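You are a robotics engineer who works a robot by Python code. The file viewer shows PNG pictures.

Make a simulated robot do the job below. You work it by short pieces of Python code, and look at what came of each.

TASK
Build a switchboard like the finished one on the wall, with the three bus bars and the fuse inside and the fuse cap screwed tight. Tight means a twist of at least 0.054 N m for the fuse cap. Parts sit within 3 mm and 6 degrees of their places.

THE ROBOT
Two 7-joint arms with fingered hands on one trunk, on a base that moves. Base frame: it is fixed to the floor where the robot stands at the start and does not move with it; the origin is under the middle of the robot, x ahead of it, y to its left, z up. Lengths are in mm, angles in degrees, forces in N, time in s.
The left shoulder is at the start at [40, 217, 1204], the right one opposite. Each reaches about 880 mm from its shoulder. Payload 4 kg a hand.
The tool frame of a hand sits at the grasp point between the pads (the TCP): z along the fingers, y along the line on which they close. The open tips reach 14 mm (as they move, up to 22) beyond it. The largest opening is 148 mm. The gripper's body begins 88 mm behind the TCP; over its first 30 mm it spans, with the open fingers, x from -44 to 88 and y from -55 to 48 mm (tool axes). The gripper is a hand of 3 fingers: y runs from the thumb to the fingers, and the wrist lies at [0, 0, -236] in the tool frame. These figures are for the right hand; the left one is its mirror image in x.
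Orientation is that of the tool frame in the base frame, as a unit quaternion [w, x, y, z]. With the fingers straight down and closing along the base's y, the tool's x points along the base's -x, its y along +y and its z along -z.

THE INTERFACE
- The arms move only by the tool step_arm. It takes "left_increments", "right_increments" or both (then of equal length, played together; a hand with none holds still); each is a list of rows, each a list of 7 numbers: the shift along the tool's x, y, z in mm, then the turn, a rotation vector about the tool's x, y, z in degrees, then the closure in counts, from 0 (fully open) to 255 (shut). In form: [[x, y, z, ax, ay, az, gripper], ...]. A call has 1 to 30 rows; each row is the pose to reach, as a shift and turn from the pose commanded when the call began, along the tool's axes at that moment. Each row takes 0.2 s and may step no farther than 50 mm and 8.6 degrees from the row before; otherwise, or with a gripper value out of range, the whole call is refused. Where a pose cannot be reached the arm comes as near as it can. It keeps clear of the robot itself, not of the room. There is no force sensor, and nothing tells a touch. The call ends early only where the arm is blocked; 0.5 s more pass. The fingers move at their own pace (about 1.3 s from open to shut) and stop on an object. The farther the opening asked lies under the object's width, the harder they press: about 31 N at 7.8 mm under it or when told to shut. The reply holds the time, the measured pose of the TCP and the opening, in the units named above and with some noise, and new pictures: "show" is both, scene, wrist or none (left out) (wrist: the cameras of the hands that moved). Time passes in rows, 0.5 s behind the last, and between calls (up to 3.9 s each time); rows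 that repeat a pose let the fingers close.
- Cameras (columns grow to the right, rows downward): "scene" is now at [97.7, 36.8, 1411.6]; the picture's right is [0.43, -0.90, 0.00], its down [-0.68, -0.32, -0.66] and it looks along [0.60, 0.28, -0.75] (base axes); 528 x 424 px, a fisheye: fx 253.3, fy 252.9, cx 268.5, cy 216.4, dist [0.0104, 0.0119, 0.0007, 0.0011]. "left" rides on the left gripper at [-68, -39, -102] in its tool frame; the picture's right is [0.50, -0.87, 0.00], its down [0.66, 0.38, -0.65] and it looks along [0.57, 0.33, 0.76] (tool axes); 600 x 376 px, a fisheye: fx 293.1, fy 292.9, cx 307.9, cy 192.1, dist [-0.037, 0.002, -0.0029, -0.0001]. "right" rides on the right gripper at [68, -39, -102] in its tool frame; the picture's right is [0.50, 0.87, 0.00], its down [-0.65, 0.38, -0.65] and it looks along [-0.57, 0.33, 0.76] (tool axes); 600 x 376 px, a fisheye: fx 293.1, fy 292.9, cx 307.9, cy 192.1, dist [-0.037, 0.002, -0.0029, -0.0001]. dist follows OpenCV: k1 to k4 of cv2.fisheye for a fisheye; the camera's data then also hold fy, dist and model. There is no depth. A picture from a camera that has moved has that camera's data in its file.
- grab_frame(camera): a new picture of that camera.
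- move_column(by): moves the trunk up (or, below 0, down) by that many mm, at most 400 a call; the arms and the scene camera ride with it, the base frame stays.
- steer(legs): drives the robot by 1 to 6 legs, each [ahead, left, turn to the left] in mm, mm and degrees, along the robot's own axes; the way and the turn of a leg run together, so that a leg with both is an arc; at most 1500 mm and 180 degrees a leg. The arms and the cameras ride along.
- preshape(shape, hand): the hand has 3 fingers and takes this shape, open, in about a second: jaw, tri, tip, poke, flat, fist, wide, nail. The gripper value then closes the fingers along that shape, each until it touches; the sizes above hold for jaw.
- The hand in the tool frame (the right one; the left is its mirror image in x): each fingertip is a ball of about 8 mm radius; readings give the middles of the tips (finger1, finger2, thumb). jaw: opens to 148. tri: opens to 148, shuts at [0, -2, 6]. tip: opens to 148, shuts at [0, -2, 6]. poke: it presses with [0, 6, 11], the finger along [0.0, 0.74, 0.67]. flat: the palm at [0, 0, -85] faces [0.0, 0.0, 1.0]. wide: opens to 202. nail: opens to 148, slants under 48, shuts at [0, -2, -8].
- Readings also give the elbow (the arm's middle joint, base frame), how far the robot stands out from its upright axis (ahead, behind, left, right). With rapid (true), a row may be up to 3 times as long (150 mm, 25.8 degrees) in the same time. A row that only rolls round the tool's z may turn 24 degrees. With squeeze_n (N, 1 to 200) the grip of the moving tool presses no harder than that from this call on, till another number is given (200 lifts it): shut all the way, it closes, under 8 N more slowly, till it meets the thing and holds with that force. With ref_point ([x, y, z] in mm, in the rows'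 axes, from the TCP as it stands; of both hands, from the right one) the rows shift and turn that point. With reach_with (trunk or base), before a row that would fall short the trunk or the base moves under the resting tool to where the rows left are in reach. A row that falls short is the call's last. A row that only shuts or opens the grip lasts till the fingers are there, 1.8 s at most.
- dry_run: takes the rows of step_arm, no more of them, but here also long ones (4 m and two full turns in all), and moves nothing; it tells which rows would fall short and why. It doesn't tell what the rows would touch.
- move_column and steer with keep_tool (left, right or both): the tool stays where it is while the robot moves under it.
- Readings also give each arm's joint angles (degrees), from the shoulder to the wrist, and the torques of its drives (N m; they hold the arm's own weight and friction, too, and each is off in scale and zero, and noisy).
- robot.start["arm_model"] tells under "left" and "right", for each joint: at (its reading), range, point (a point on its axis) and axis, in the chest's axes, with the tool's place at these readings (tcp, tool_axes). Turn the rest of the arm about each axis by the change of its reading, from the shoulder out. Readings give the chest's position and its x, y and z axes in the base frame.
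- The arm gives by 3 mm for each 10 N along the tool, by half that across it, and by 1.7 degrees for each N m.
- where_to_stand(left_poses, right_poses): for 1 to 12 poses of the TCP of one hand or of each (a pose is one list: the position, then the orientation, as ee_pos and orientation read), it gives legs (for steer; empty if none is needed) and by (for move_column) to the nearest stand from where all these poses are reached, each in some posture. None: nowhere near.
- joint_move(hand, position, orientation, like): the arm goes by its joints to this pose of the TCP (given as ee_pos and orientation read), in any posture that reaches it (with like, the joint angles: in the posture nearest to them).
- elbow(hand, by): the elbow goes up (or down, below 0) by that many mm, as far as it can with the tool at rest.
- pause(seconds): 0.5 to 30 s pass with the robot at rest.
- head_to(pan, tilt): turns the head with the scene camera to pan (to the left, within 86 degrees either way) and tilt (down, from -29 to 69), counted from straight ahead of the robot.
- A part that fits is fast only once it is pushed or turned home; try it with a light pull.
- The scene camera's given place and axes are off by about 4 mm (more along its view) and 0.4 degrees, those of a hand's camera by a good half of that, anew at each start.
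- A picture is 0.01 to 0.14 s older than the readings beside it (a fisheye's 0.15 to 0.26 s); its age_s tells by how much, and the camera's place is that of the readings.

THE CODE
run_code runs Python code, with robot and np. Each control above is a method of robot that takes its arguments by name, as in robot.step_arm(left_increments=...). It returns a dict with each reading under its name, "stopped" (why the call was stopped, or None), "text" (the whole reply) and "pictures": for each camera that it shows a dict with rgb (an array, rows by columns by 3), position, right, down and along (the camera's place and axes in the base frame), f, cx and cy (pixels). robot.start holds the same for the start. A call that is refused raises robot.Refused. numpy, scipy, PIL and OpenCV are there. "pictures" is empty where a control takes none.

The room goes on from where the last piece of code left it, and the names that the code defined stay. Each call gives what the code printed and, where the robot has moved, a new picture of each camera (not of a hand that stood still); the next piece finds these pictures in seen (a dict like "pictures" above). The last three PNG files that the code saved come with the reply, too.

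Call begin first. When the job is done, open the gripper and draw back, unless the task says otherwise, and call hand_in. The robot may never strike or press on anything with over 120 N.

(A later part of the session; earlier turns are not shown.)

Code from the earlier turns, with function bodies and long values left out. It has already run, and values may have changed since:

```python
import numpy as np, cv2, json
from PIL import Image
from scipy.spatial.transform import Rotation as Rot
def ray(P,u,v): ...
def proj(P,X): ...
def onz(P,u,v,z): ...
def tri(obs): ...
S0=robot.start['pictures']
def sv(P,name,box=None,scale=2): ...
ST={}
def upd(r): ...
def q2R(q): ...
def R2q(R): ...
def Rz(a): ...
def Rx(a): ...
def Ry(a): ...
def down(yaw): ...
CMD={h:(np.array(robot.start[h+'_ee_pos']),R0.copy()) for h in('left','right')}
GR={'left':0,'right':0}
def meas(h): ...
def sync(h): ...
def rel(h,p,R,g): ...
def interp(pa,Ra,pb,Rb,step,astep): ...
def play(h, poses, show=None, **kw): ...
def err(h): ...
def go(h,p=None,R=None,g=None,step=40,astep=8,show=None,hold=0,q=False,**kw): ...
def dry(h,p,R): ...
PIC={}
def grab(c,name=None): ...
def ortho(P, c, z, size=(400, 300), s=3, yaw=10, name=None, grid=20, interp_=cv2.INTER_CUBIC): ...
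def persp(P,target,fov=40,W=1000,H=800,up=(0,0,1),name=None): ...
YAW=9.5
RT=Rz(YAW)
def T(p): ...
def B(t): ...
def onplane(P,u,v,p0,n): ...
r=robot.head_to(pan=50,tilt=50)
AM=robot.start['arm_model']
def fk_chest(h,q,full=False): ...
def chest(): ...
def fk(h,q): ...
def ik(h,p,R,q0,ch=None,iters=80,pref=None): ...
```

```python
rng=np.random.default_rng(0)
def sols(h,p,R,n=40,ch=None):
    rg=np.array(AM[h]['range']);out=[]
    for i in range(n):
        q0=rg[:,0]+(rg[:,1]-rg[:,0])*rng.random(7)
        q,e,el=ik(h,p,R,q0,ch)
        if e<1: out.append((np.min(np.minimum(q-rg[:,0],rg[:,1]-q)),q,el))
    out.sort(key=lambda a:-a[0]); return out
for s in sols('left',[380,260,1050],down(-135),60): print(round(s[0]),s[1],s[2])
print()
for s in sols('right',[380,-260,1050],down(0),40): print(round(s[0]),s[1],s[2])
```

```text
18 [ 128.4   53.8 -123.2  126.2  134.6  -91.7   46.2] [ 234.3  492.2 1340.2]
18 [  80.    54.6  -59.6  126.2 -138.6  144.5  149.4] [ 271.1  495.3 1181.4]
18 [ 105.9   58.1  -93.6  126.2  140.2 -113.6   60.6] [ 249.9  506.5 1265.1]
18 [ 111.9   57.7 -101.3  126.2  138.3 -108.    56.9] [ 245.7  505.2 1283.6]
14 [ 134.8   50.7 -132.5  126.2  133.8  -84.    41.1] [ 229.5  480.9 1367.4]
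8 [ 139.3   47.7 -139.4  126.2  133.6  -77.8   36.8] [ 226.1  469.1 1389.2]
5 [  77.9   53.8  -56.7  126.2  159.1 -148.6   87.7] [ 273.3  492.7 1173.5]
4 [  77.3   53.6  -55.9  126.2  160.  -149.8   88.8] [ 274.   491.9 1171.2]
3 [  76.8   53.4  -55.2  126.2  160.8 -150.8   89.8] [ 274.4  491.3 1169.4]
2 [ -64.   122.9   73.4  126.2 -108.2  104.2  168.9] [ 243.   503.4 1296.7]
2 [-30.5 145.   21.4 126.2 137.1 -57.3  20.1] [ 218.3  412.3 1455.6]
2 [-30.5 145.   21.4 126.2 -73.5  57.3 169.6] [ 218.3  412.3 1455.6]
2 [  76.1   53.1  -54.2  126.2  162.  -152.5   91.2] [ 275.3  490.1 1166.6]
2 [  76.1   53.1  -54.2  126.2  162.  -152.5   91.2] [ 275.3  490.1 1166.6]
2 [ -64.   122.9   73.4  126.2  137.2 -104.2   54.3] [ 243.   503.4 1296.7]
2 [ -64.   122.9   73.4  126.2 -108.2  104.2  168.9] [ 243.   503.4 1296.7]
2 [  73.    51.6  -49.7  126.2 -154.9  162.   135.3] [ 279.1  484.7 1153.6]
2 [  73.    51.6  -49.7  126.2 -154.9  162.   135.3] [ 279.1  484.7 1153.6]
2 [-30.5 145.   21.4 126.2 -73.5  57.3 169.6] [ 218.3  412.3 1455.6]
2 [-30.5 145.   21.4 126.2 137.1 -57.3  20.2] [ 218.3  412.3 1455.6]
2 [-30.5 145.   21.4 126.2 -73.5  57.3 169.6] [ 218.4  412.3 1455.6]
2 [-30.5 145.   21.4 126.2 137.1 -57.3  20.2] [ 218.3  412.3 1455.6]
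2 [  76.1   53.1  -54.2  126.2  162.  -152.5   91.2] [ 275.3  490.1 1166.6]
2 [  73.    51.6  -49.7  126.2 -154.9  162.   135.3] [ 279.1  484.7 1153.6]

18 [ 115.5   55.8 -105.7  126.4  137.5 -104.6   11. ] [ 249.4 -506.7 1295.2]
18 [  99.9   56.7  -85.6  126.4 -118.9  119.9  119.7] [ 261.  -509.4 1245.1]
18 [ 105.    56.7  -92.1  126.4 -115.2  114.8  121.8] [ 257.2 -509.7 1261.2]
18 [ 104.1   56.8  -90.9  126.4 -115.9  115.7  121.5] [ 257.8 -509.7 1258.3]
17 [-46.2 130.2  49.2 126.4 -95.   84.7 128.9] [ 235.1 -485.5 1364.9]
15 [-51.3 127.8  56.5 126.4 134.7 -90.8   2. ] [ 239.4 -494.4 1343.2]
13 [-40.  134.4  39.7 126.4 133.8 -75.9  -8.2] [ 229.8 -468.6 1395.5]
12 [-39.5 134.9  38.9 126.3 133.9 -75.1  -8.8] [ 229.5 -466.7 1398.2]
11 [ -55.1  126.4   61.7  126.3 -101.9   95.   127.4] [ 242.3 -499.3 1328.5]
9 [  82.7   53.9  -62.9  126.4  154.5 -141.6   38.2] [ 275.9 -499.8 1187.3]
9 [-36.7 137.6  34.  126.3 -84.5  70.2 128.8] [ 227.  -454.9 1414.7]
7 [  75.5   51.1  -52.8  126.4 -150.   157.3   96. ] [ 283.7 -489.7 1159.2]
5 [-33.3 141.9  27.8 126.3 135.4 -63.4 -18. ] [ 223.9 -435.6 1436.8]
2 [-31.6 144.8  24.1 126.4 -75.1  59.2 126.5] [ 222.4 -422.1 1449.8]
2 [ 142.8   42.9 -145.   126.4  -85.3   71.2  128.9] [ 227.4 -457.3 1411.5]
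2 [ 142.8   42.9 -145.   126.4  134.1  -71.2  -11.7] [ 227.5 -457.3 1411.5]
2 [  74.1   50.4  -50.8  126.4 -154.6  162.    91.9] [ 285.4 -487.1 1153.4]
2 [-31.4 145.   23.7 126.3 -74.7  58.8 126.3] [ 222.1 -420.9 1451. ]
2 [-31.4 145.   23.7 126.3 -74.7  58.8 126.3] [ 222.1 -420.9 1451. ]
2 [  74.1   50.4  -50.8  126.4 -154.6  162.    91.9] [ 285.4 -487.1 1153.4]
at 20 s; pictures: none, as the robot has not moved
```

```python
r=upd(robot.move_column(by=100)); sync('left'); sync('right')
print(r['left_ee_pos'],r['right_ee_pos'],r['trunk travel left (down, up)'])
go('left',[250,520,1200],down(-110))
s=sols('left',[300,450,1180],down(-135),30)
q,e,el=ik('left',[300,450,1180],down(-135),[105,58,-93,126,140,-113,60]); print(q,e,el)
def jm(h,p,R,like):
    r=upd(robot.joint_move(hand=h,position=[float(x) for x in p],orientation=R2q(R),like=[float(x) for x in like]))
    CMD[h]=(np.array(p,float),R); print(r['stopped'],meas(h)[0],err(h),ST[h+'_joint angles'],ST['time'])
    return r
try: jm('left',[300,450,1180],down(-135),q)
except robot.Refused as e: print(e)
```

```text
[377.5, 291.8, 1199.0] [380.2, -200.7, 1197.9] [-475.0, 31.0]
left at [ 249.2  522.7 1201.7] err [-0.8  2.7  1.7] [ 0.   0.  -0.1] w 147.6 j [153.2, 10.3, 114.9, 117.8, 15.2, 52.6, 60.8] t 23.8
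[ 115.5   89.3  -92.6  123.1  157.2 -139.8   44.8] 0.010906204907932574 [  71.8  579.6 1319.5]
it found no way there; nothing moved
at 24 s; pictures: scene, right, left
```

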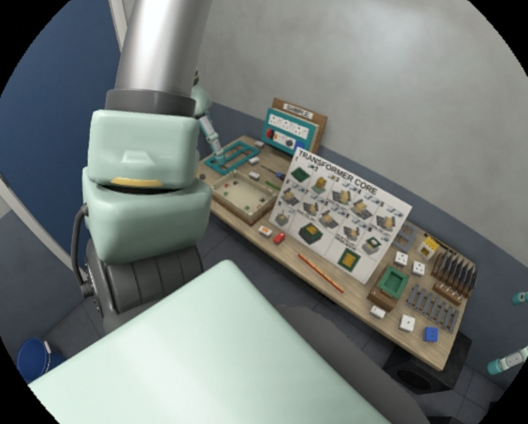

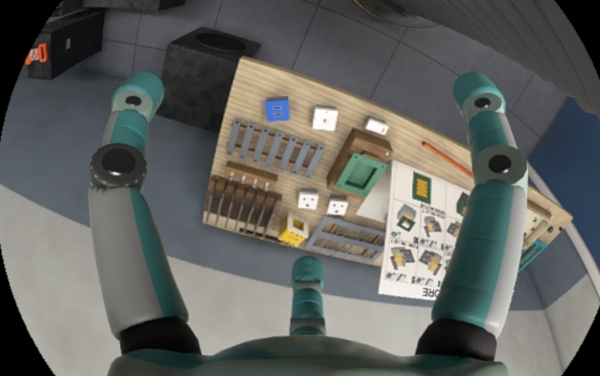

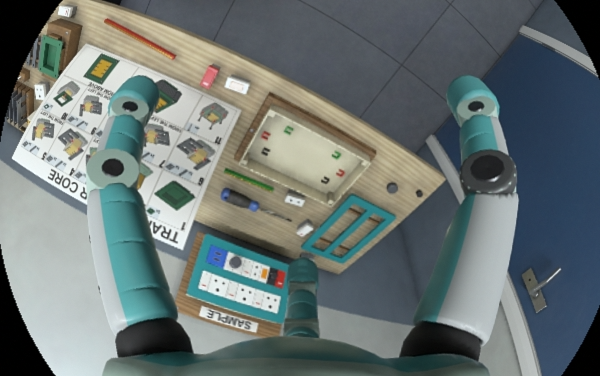

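```python
PIC['L2']=seen['left'];PIC['R2']=seen['right'];PIC['S3']=seen['scene']
def devi(h,qa,qb):
    pa=fk(h,qa)[0];pb=fk(h,qb)[0];m=0;zl=1e9;xs=[]
    for s in np.linspace(0,1,15):
        p=fk(h,np.array(qa)*(1-s)+np.array(qb)*s)[0];d=pb-pa;t=np.clip((p-pa)@d/(d@d+1e-9),0,1)
        m=max(m,np.linalg.norm(p-pa-t*d));zl=min(zl,p[2]);xs.append(T(p)[0])
    return round(m),round(zl-min(pa[2],pb[2])),round(max(xs))
qa=ST['left_joint angles']
qs=[qa,[100,25,75,110,30,90,60],[50,35,35,100,10,40,60],[30,35,-10,100,0,0,60],[50,45,-45,105,60,-50,60],[85,55,-75,115,130,-105,57]]
for a,b in zip(qs[:-1],qs[1:]): print(b,fk('left',b)[0],fk('left',b)[1][:,2].round(2).tolist(),devi('left',a,b))
```

```text
[100, 25, 75, 110, 30, 90, 60] [  54.3  602.  1204.1] [-0.5, -0.01, -0.87] (39, -37, 328)
[50, 35, 35, 100, 10, 40, 60] [ 256.7  578.9 1601.3] [-0.36, 0.09, 0.93] (163, 0, 349)
[30, 35, -10, 100, 0, 0, 60] [ 653.7  313.1 1308.6] [0.82, -0.24, 0.52] (94, 0, 696)
[50, 45, -45, 105, 60, -50, 60] [ 659.6  177.2 1140.4] [0.8, -0.48, -0.37] (41, 0, 719)
[85, 55, -75, 115, 130, -105, 57] [ 448.1  217.  1119.8] [0.05, -0.25, -0.97] (31, -6, 680)
at 24 s; pictures: none, as the robot has not moved
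```

```python
qs=[qa,[105,25,75,105,30,85,60],[55,45,35,100,10,40,60],[35,60,-15,105,10,-10,60],[65,65,-50,112,80,-70,60],[100,70,-85,120,140,-115,55]]
ok=True
for a,b in zip(qs[:-1],qs[1:]): print(b,fk('left',b)[0],T(fk('left',b)[0]),fk('left',b)[1][:,2].round(2).tolist(),devi('left',a,b))
```

```text
[105, 25, 75, 105, 30, 85, 60] [  63.5  634.5 1222.2] [ 167.3  615.3 1222.2] [-0.5, 0.07, -0.86] (38, -28, 328)
[55, 45, 35, 100, 10, 40, 60] [ 178.5  569.2 1655.1] [ 270.   531.9 1655.1] [-0.44, -0.07, 0.89] (162, 0, 270)
[35, 60, -15, 105, 10, -10, 60] [ 623.3  398.9 1380.9] [ 680.6  290.5 1380.9] [0.89, -0.24, 0.4] (116, 0, 681)
[65, 65, -50, 112, 80, -70, 60] [ 607.9  327.2 1208.2] [ 653.5  222.3 1208.2] [0.8, -0.22, -0.56] (38, 0, 706)
[100, 70, -85, 120, 140, -115, 55] [ 397.   328.9 1157.6] [ 445.8  258.9 1157.6] [0.05, -0.11, -0.99] (24, -1, 654)
at 24 s; pictures: none, as the robot has not moved
```

```python
for q in qs[1:]:
    p,R=fk('left',q); R=Rot.from_matrix(R).as_matrix()
    try: jm('left',p,R,q)
    except robot.Refused as e: print(e); break
```

```text
None [  64.3  634.7 1222.6] (array([0.8, 0.2, 0.4]), array([ 0. ,  0.1, -0. ])) [105.1, 25.1, 74.2, 105.9, 30.3, 84.9, 58.8] 26.1
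None [ 176.8  570.5 1653.1] (array([-1.2, -0.3, -0.5]), array([-0.1,  0.2, -0.2])) [51.3, 100.9, -31.7, 100.6, 53.4, 120.8, -12.0] 30.8
None [ 621.   399.4 1375.8] (array([-1.2, -0.4,  0. ]), array([-0. , -0. , -0.2])) [34.4, 60.6, -14.1, 106.5, 10.6, -10.8, 60.4] 34.6
None [ 608.2  326.8 1200.9] (array([ 1. , -0.8, -0.1]), array([ 0. ,  0.3, -0.1])) [63.5, 64.9, -47.7, 113.3, 80.2, -71.8, 60.8] 37.7
None [ 396.6  329.7 1152.7] (array([-0.1, -0.5,  0.5]), array([ 0.1, -0.3, -0.1])) [92.8, 70.5, -77.8, 121.8, 138.8, -116.7, 56.8] 39.9
at 40 s; pictures: scene, left
```

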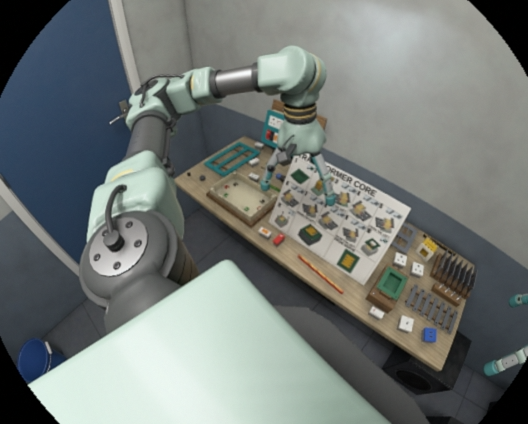

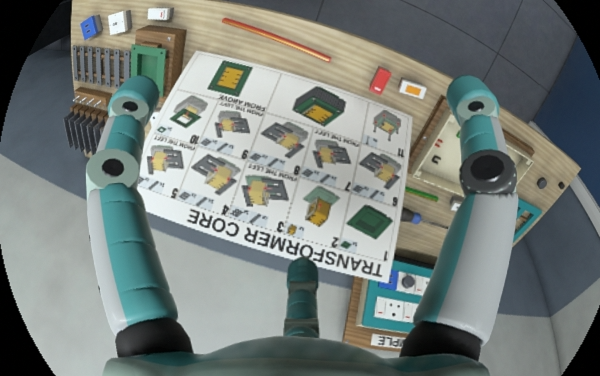

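```python
PIC['L3']=seen['left']
def base():
    x,y,a=ST['robot x, y, heading']; t=T([x,y,0]); return t[0],t[1],a
def drive(tx,ty,head=None,**kw):
    head=YAW if head is None else head
    x,y,a=ST['robot x, y, heading']; legs=[]
    d=B([tx,ty,0])-np.array([x,y,0])
    if abs(head-a)>0.7: legs.append([0,0,float(head-a)]); a=head
    d=Rz(a).T@d
    legs.append([float(d[0]),float(d[1]),0])
    r=upd(robot.steer(legs=legs,**kw)); sync('left');sync('right')
    print('base',np.round(base(),1),r['stopped'],'t',r['time']); return r
r=drive(100,300)
print(r['text'])
robot.head_to(pan=0,tilt=55)
```

```text
base [101.1 303.1   9.1] None t 43.6
time: 43.6
left_ee_pos: [389.9, 701.9, 1152.7]
left_orientation: [0.061, 0.844, 0.533, 0.003]
left_grip_width: 147.6
left_shape: jaw
left_fingertips: [[-71.1, 40.9, 5.8], [71.1, 41.0, 5.6], [-0.4, -81.6, 6.6]]
left_joint angles: [92.7, 70.5, -77.8, 121.7, 138.9, -116.7, 56.9]
left_joint torques: [10.6, 0.2, 6.76, -0.66, 0.0, 0.19, 0.11]
left_elbow: [149.4, 888.3, 1328.6]
right_ee_pos: [455.9, 176.0, 1200.6]
right_orientation: [0.0, -0.078, 0.997, 0.0]
right_grip_width: 147.9
right_shape: jaw
right_fingertips: [[71.1, 41.5, 5.8], [-71.5, 40.9, 6.1], [-0.7, -82.0, 6.2]]
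right_joint angles: [98.9, 46.3, -74.8, 125.4, -119.6, 130.7, 124.6]
right_joint torques: [15.75, -1.48, 4.86, -1.25, 0.17, -0.19, -0.14]
right_elbow: [427.2, -93.0, 1361.3]
trunk travel left (down, up): [-483.0, 23.0]
robot x, y, heading: [49.7, 315.6, 9.1]
stands out: [483.0, 276.0, 622.0, 531.0]
chest position: [55.0, 314.4, 1312.7]
chest axes: [[0.9875, 0.1576, -0.0036], [-0.1576, 0.9875, -0.0004], [0.0035, 0.0009, 1.0]]
head pan, tilt: [50.0, 50.1]
at 45 s; pictures: scene, right, left
```

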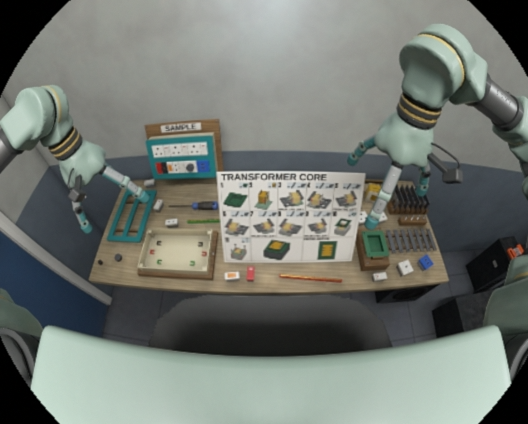

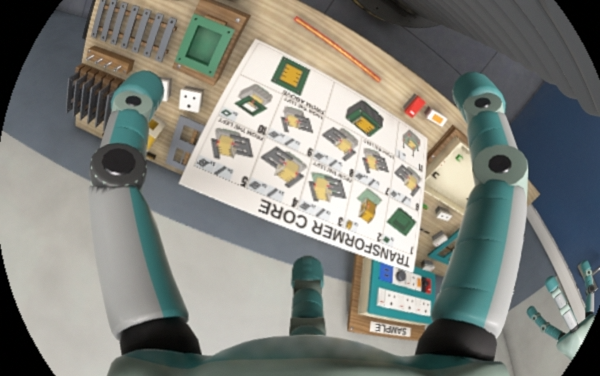

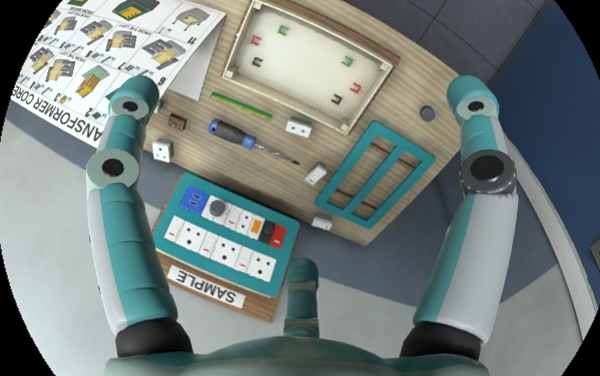

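```python
def tp(P):
    if P.get('T'): return P
    Q=dict(P); Q['T']=True
    for k in('position','right','down','along'): Q[k]=RT.T@np.array(P[k])
    return Q
for k in PIC: PIC[k]=tp(PIC[k])
PIC['S4']=tp(seen['scene']);PIC['R4']=tp(seen['right']);PIC['L4']=tp(seen['left'])
PIC['S0']=tp(S0['scene']);PIC['R0']=tp(S0['right'])
def meas(h): return T(ST[h+'_ee_pos']),RT.T@q2R(ST[h+'_orientation'])
def chest(): return T(ST['chest position']),RT.T@np.array(ST['chest axes']).T
def jm(h,p,R,like):
    r=upd(robot.joint_move(hand=h,position=[float(x) for x in B(p)],orientation=R2q(RT@R),like=[float(x) for x in like]))
    CMD[h]=(np.array(p,float),R); print(r['stopped'],meas(h)[0],err(h),ST[h+'_joint angles'],ST['time'])
    return r
def grab(c,name=None):
    r=robot.grab_frame(camera=c); upd(r); P=tp(r['pictures'][c])
    if name: PIC[name]=P
    return P
def ortho(P,c,z,size=(400,300),s=3,name=None,grid=None):
    W,H=int(size[0]*s),int(size[1]*s)
    uu,vv=np.meshgrid(np.arange(W),np.arange(H))
    X=np.stack([c[0]-(vv-H/2)/s,c[1]-(uu-W/2)/s,np.full(uu.shape,float(z))],-1)
    m=proj(P,X).astype(np.float32)
    im=cv2.remap(P['rgb'],m[...,0],m[...,1],cv2.INTER_CUBIC)
    if grid:
        for x in np.arange(np.ceil((c[0]-size[1]/2)/grid)*grid,c[0]+size[1]/2,grid):
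            v=int(round(H/2-(x-c[0])*s)); cv2.line(im,(0,v),(10,v),(255,255,0),1); cv2.putText(im,'%d'%x,(12,v+4),0,0.4,(255,255,0),1)
            for y in np.arange(np.ceil((c[1]-size[0]/2)/grid)*grid,c[1]+size[0]/2,grid):
                u=int(round(W/2-(y-c[1])*s)); cv2.circle(im,(u,v),1,(255,0,255),-1)
        for y in np.arange(np.ceil((c[1]-size[0]/2)/grid)*grid,c[1]+size[0]/2,grid):
            u=int(round(W/2-(y-c[1])*s)); cv2.line(im,(u,0),(u,10),(255,255,0),1); cv2.putText(im,'%d'%y,(u-12,22),0,0.4,(255,255,0),1)
    if name: Image.fromarray(im).save(name)
    return im
sync('left');sync('right')
CAMP={'left':np.array([-68,-39,-102.]),'right':np.array([68,-39,-102.])}
CAMR={'left':np.array([0.5,-0.866,0]),'right':np.array([0.5,0.866,0])}
CAMA={'left':np.array([0.567,0.327,0.756]),'right':np.array([-0.567,0.327,0.756])}
def camR(h,az,tilt):
    # camera heading az (table frame); tilt = how far the tool is leaned so that the camera looks more steeply down (40.9 = straight down)
    yaw=az-(150 if h=='left' else 30)
    R=down(yaw); ax=R@CAMR[h]
    R1=Rot.from_rotvec(ax*np.radians(tilt)).as_matrix()@R
    R2=Rot.from_rotvec(-ax*np.radians(tilt)).as_matrix()@R
    a,b=(R1@CAMA[h])[2],(R2@CAMA[h])[2]
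    return (R1 if a<b else R2) if tilt>=0 else (R1 if a>b else R2)
def campose(h,c,az,tilt):
    R=camR(h,az,tilt); return np.array(c,float)-R@CAMP[h],R
p,R=campose('left',[700,520,1230],-60,10); print(p,R@CAMA['left'],p-236*R[:,2]); print(dry('left',p,R))
```

```text
[ 729.9  468.6 1115.9] [ 0.3 -0.4 -0.9] [ 750.4  433.1 1348.4]
every row is in reach
left fingertips at the last pose, as now bent (base frame): [[562.0, 570.0, 1117.0], [693.0, 522.0, 1096.0], [671.0, 661.0, 1117.0]]
at 45 s; pictures: scene
```

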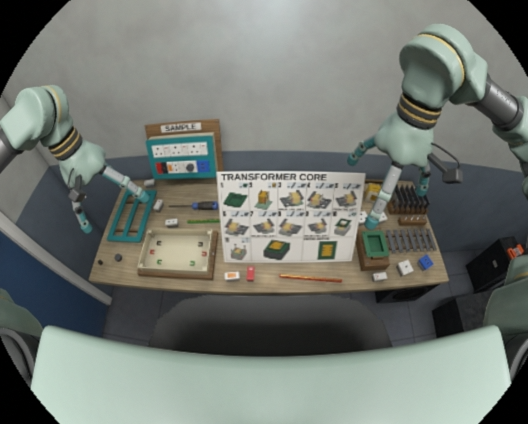

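```python
p,R=campose('left',[720,500,1235],-70,10)
go('left',p,R,hold=1)
P=grab('left','L5'); sv(P,'a.png',scale=2.5)
ortho(P,(750,250),770,size=(700,350),s=2,name='b.png',grid=50);
```

```text
left at [ 742.5  445.6 1120.3] err [ 2.   1.4 -0.6] [0.1 0.2 0. ] w 147.6 j [87.3, 8.2, -67.9, 44.9, 123.3, -144.4, -40.0] t 49.2
at 49 s; pictures: scene, left, a.png, b.png
```

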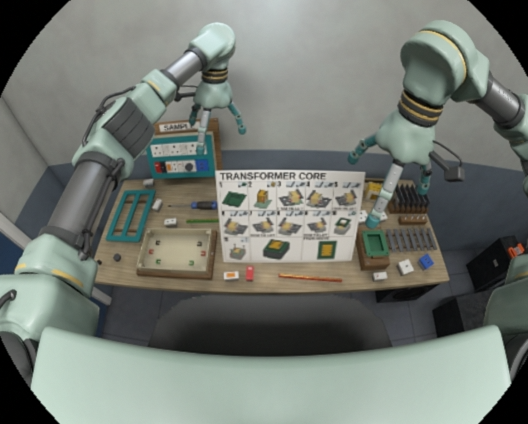

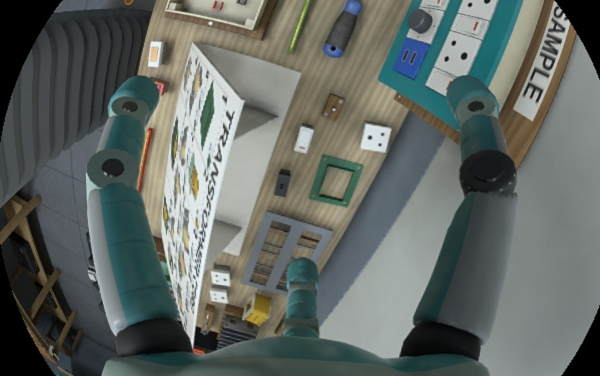

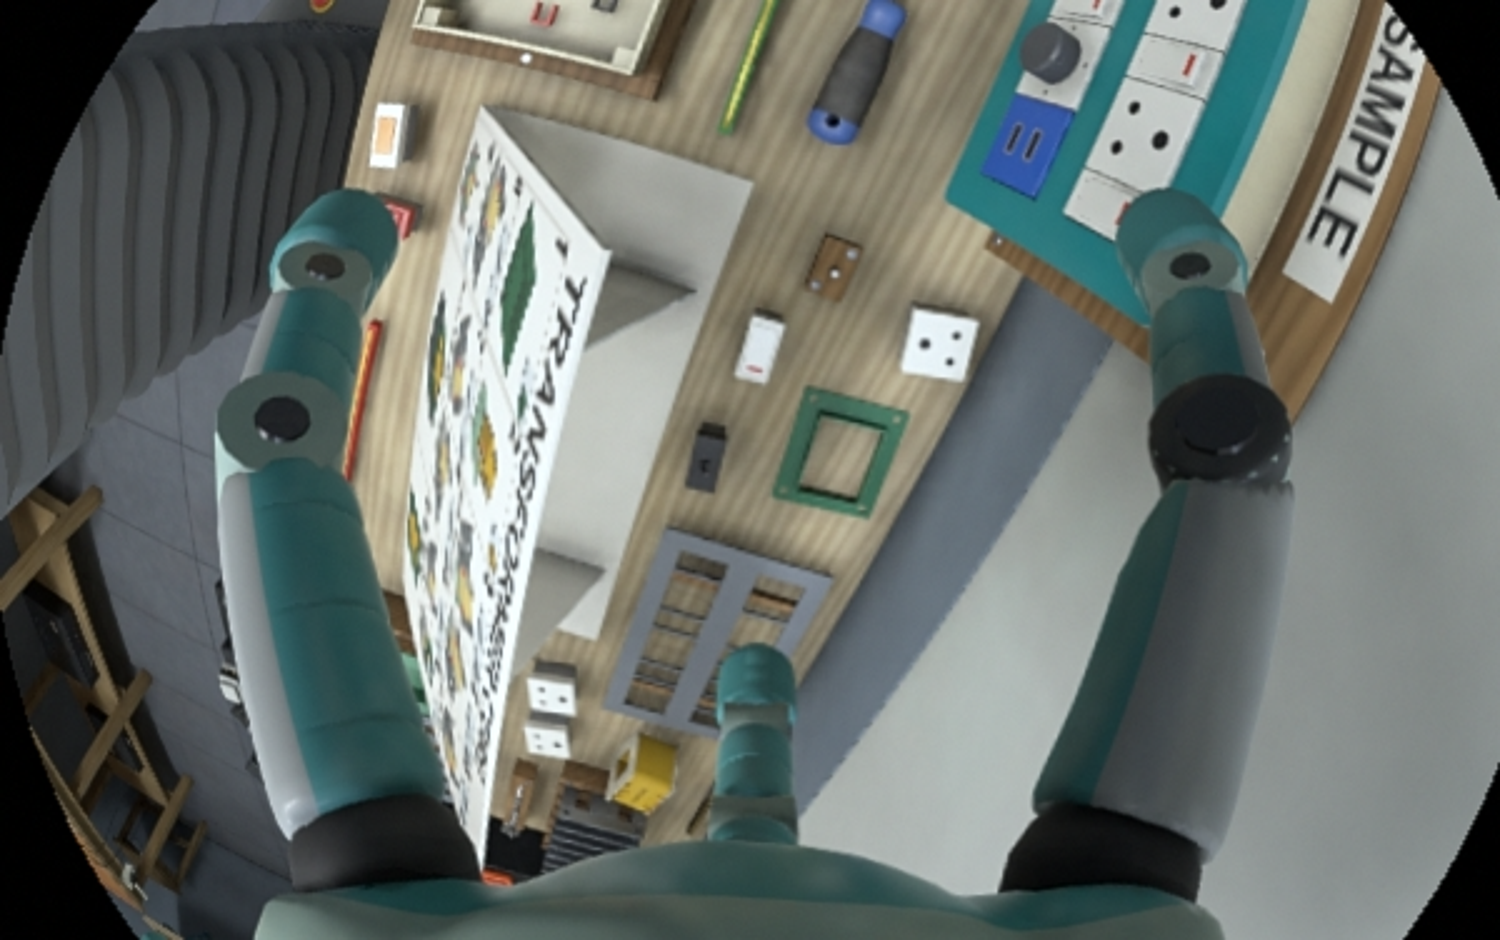

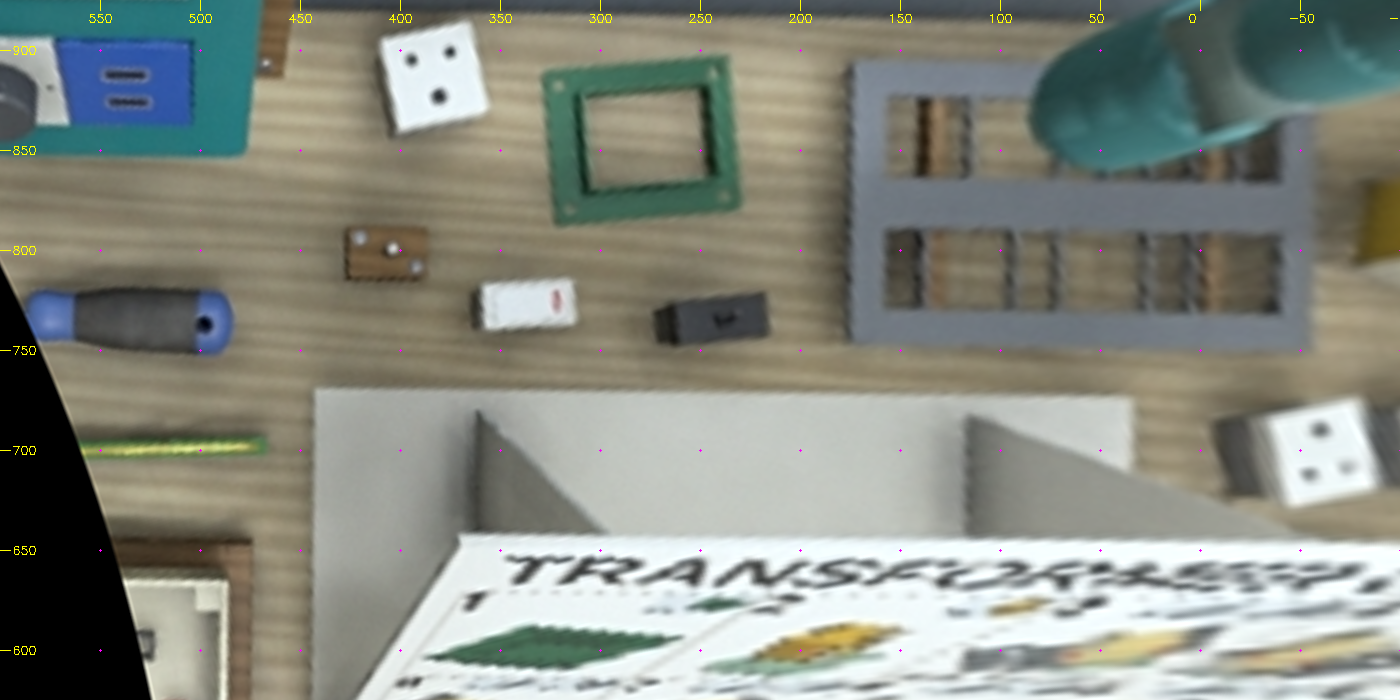

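```python
go('left',[560,600,1130],down(-150))
p,R=campose('left',[600,640,1080],0,-25); print(p,p-236*R[:,2])
go('left',p,R,hold=1)
P=grab('left','L6'); persp(P,[850,630,950],fov=70,W=1400,H=1000,name='a.png');
```

```text
left at [ 561.1  601.2 1129. ] err [ 1.1  1.2 -1. ] [0.1 0.  0. ] w 147.6 j [94.6, 56.8, -84.2, 109.8, 137.2, -121.5, 35.6] t 52.3
[ 714.2  640.2 1020.7] [ 614.4  640.2 1234.6]
left at [ 712.4  639.1 1022.9] err [-1.8 -1.1  2.2] [0.3 0.1 0.2] w 147.6 j [68.6, 53.2, -69.6, 94.7, 87.2, -88.9, 7.0] t 54.5
at 55 s; pictures: scene, left, a.png
```

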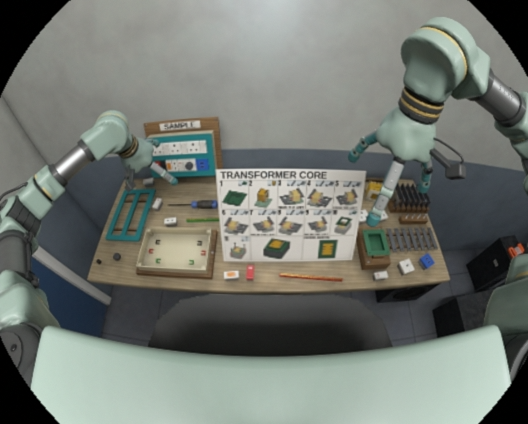

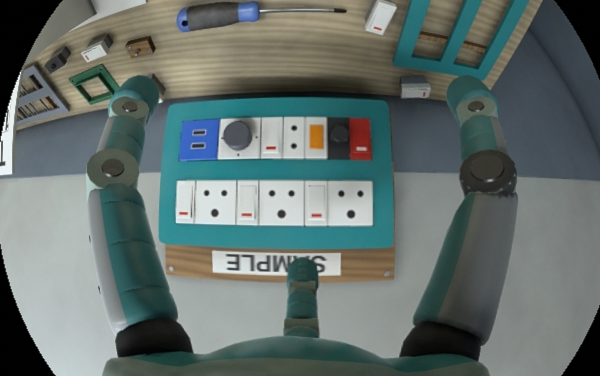

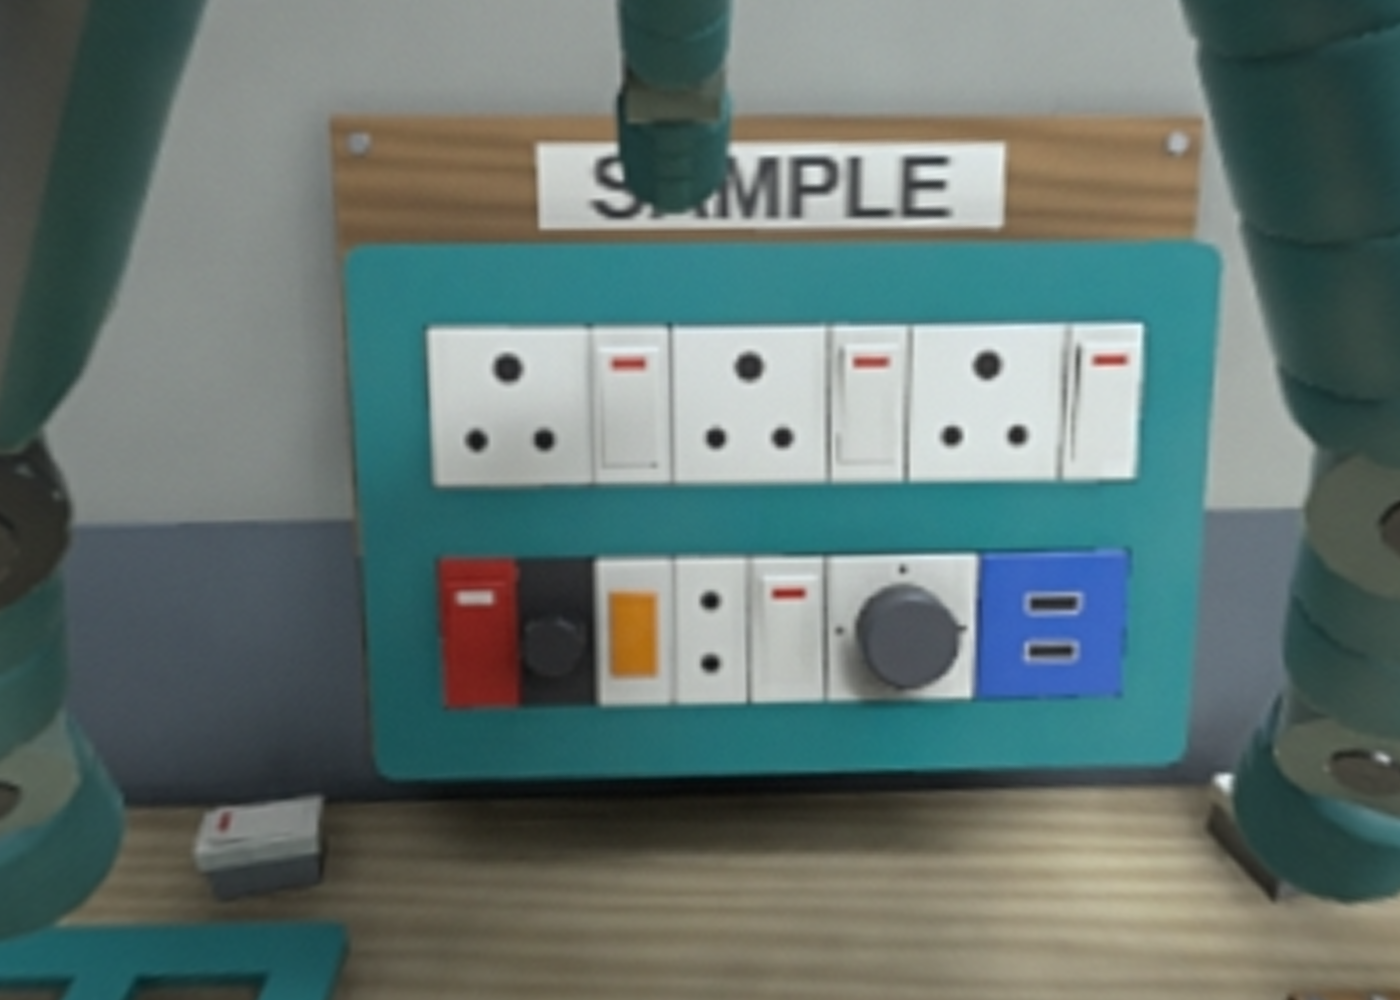

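```python
go('left',[520,620,1080],down(-150))
def shape(h,s):
    r=upd(robot.preshape(shape=s,hand=h)); GR[h]=0; return r
TIPS={}
ims=[]
for s in('jaw','tri','tip','nail'):
    shape('left',s); TIPS[s]=[]
    for g in(0,80,130,160,190,215,235,255):
        go('left',g=g,q=True,hold=1)
        TIPS[s].append((g,ST['left_grip_width'],ST['left_fingertips']))
        print(s,TIPS[s][-1])
        if g in(190,): ims.append(grab('left')['rgb'])
Image.fromarray(np.vstack([np.hstack(ims[:2]),np.hstack(ims[2:])])).save('a.png')
```

```text
left at [ 520.1  623.5 1079.8] err [ 0.1  3.5 -0.2] [ 0.  -0.1  0.2] w 147.6 j [85.4, 63.9, -81.3, 118.8, 129.1, -116.7, 34.3] t 56.3
jaw (0, 147.6, [[-71.1, 40.9, 5.8], [71.1, 41.0, 5.6], [-0.4, -81.6, 6.6]])
jaw (80, 100.1, [[-50.3, 29.0, 6.7], [50.0, 28.5, 4.2], [-0.5, -58.5, 6.3]])
jaw (130, 72.4, [[-38.3, 21.9, 6.5], [38.2, 21.8, 4.6], [-0.2, -44.2, 6.3]])
jaw (160, 53.6, [[-30.3, 16.6, 5.7], [30.1, 17.6, 5.3], [0.2, -35.3, 7.2]])
jaw (190, 36.4, [[-22.5, 12.8, 5.0], [23.7, 13.4, 6.7], [-0.2, -26.2, 5.7]])
jaw (215, 23.2, [[-15.3, 8.6, 4.9], [15.9, 8.7, 4.8], [-0.1, -18.2, 6.5]])
jaw (235, 10.9, [[-10.8, 6.7, 5.9], [11.4, 7.5, 6.3], [-0.3, -12.8, 6.4]])
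jaw (255, 0.0, [[-5.9, 2.5, 5.6], [4.5, 4.1, 5.3], [0.1, -4.6, 5.2]])
tri (0, 147.3, [[-71.1, 40.8, 5.8], [71.2, 40.5, 6.1], [0.7, -83.3, 6.4]])
tri (80, 99.3, [[-51.5, 29.2, 5.4], [51.4, 29.4, 5.8], [0.0, -58.3, 6.5]])
tri (130, 71.5, [[-37.9, 21.3, 5.8], [38.4, 22.7, 6.1], [0.2, -44.4, 6.2]])
tri (160, 55.8, [[-29.7, 17.6, 6.1], [31.2, 17.3, 5.5], [-0.5, -36.4, 6.0]])
tri (190, 38.4, [[-23.0, 13.3, 5.7], [22.5, 14.1, 6.1], [0.6, -27.2, 6.4]])
tri (215, 24.2, [[-16.7, 9.9, 6.0], [17.1, 10.0, 5.5], [-0.2, -20.5, 6.0]])
tri (235, 10.4, [[-10.8, 6.9, 4.8], [10.7, 6.7, 6.9], [0.0, -13.6, 5.3]])
tri (255, 0.3, [[-5.1, 4.2, 5.8], [5.0, 3.6, 6.4], [0.2, -5.2, 5.9]])
tip (0, 147.8, [[-70.4, 41.1, 6.4], [71.3, 40.3, 6.1], [-0.1, -82.1, 5.9]])
tip (80, 99.8, [[-51.0, 28.9, 6.1], [50.0, 29.4, 6.1], [0.3, -59.2, 5.9]])
tip (130, 71.7, [[-38.7, 22.2, 6.2], [37.6, 22.0, 5.8], [-0.2, -44.2, 6.0]])
tip (160, 54.4, [[-31.3, 17.2, 6.4], [31.0, 18.5, 6.1], [0.4, -35.7, 6.0]])
tip (190, 37.3, [[-23.7, 12.5, 5.7], [23.6, 13.0, 6.4], [-0.9, -27.5, 5.9]])
tip (215, 22.4, [[-16.4, 10.0, 6.4], [16.6, 9.5, 6.1], [-0.1, -19.0, 5.6]])
tip (235, 11.1, [[-11.9, 7.5, 5.8], [11.8, 6.9, 5.6], [-0.1, -14.1, 6.2]])
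tip (255, 0.1, [[-4.9, 3.7, 4.7], [5.1, 2.5, 5.9], [-0.1, -5.3, 5.5]])
nail (0, 146.7, [[-71.0, 41.2, 5.2], [71.0, 40.9, 5.4], [0.8, -82.2, 6.0]])
nail (80, 100.0, [[-50.4, 29.3, 5.9], [50.8, 29.5, 5.9], [0.1, -58.2, 5.4]])
nail (130, 71.8, [[-38.9, 21.8, 6.3], [38.3, 22.6, 5.8], [0.2, -44.0, 5.6]])
nail (160, 52.6, [[-30.0, 18.2, -4.2], [28.7, 17.6, -4.1], [-0.5, -36.1, -2.9]])
nail (190, 38.1, [[-23.0, 14.3, -7.4], [23.1, 13.4, -7.8], [-0.7, -27.2, -8.8]])
nail (215, 22.7, [[-16.1, 9.0, -9.0], [14.9, 9.2, -9.3], [0.2, -19.7, -8.1]])
nail (235, 10.9, [[-12.3, 7.2, -8.2], [12.1, 6.9, -8.7], [0.8, -12.5, -7.3]])
nail (255, 0.3, [[-5.4, 3.1, -7.8], [4.9, 2.9, -7.2], [0.0, -6.1, -9.1]])
at 98 s; pictures: scene, left, a.png
```

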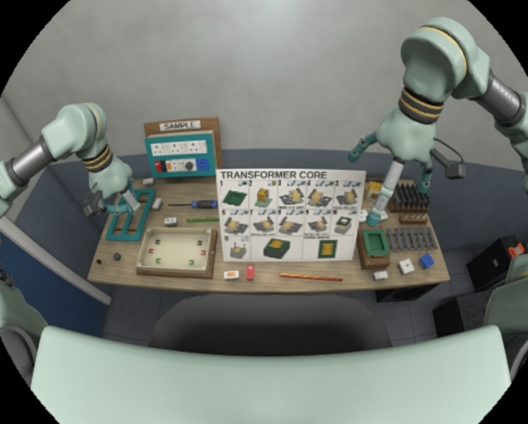

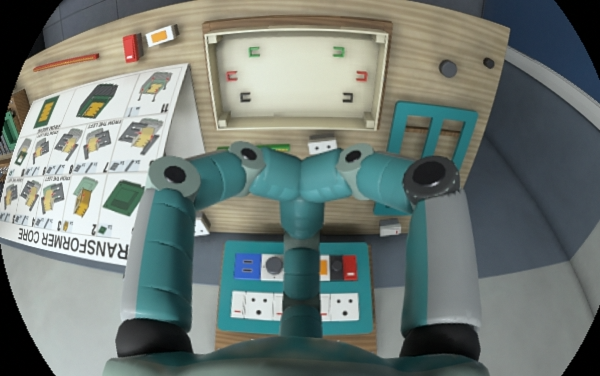

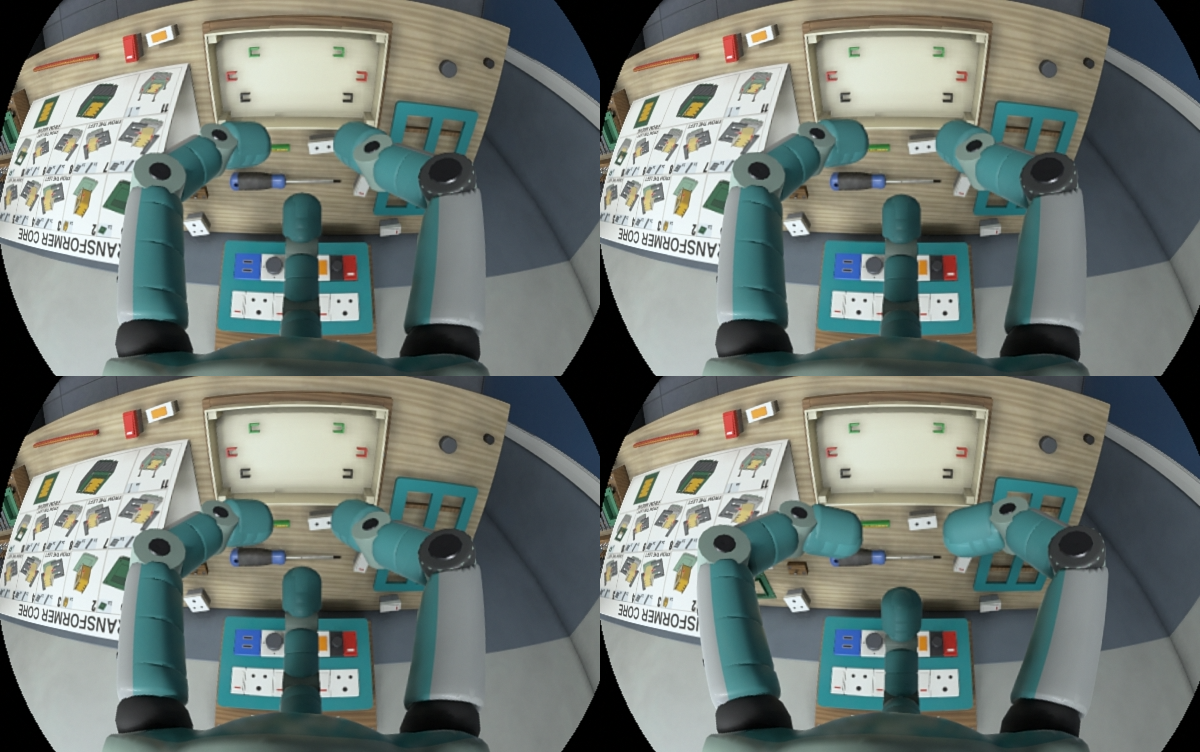

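```python
shape('left','jaw')
DB=[]
def shot(h,name=None,wait=True):
    if wait: upd(robot.pause(seconds=0.5))
    P=grab(h,name); P['hand']=h; P['tool']=meas(h); P['cmd']=(CMD[h][0].copy(),CMD[h][1].copy()); P['tips']=ST[h+'_fingertips']; P['base']=base(); P['name']=name
    DB.append(P); return P
views=[([590,650,960],-150),([590,650,890],-150),([600,660,920],-200),([600,680,920],-250),([600,680,920],-300),([560,700,960],-240),([620,640,920],-100),([620,640,920],-55),([560,640,980],-100),([660,680,880],-150)]
ims=[]
for i,(p,y) in enumerate(views):
    go('left',p,down(y),hold=1)
    ims.append(shot('left','cL%d'%i)['rgb'])
Image.fromarray(np.vstack([np.hstack(ims[i:i+2]) for i in range(0,10,2)])).save('a.png')
```

```text
left at [589.6 651.3 960.4] err [-0.4  1.3  0.4] [-0.1 -0.1  0.1] w 147.4 j [68.1, 57.1, -77.8, 97.7, 109.3, -102.8, 12.3] t 100.7
left at [589.8 651.4 889.7] err [-0.2  1.4 -0.3] [-0.1 -0.1  0.1] w 147.4 j [59.9, 54.2, -77.2, 92.0, 100.1, -94.0, 6.4] t 102.3
left at [601.6 658.1 919.6] err [ 1.6 -1.9 -0.4] [ 0.2 -0.2 -0.2] w 147.4 j [61.4, 54.6, -73.4, 91.4, 104.0, -100.0, -43.6] t 104.7
left at [601.4 679.9 920.9] err [ 1.4 -0.1  0.9] [-0.1 -0.3  0.1] w 147.4 j [58.2, 55.8, -68.4, 89.8, 103.9, -101.4, -96.6] t 107.0
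left at [601.8 680.5 919.2] err [ 1.8  0.5 -0.8] [0.1 0.2 0.1] w 147.4 j [56.0, 54.8, -64.6, 89.1, 104.0, -104.4, -146.0] t 109.3
left at [560.7 701.2 959.8] err [ 0.7  1.2 -0.2] [ 0.2 -0.5  0.1] w 147.4 j [60.3, 64.3, -69.1, 100.4, 108.6, -103.6, -82.9] t 111.8
left at [620.3 641.2 919.6] err [ 0.3  1.2 -0.4] [0.1 0.1 0.3] w 147.4 j [68.0, 50.9, -82.1, 87.1, 105.5, -95.9, 56.2] t 116.3
left at [620.6 641.  919.9] err [ 0.6  1.  -0.1] [ 0.2  0.  -0. ] w 147.4 j [70.3, 51.0, -85.8, 87.2, 105.9, -93.4, 100.4] t 118.5
left at [561.9 640.4 978.5] err [ 1.9  0.4 -1.5] [-0.2  0.  -0.1] w 147.4 j [73.1, 60.4, -83.0, 105.9, 111.6, -102.0, 67.6] t 120.7
left at [660.7 681.3 880.7] err [0.7 1.3 0.7] [-0.   0.2  0.1] w 147.4 j [62.3, 45.1, -74.3, 67.4, 102.0, -94.1, -10.1] t 123.2
at 124 s; pictures: scene, left, a.png
```

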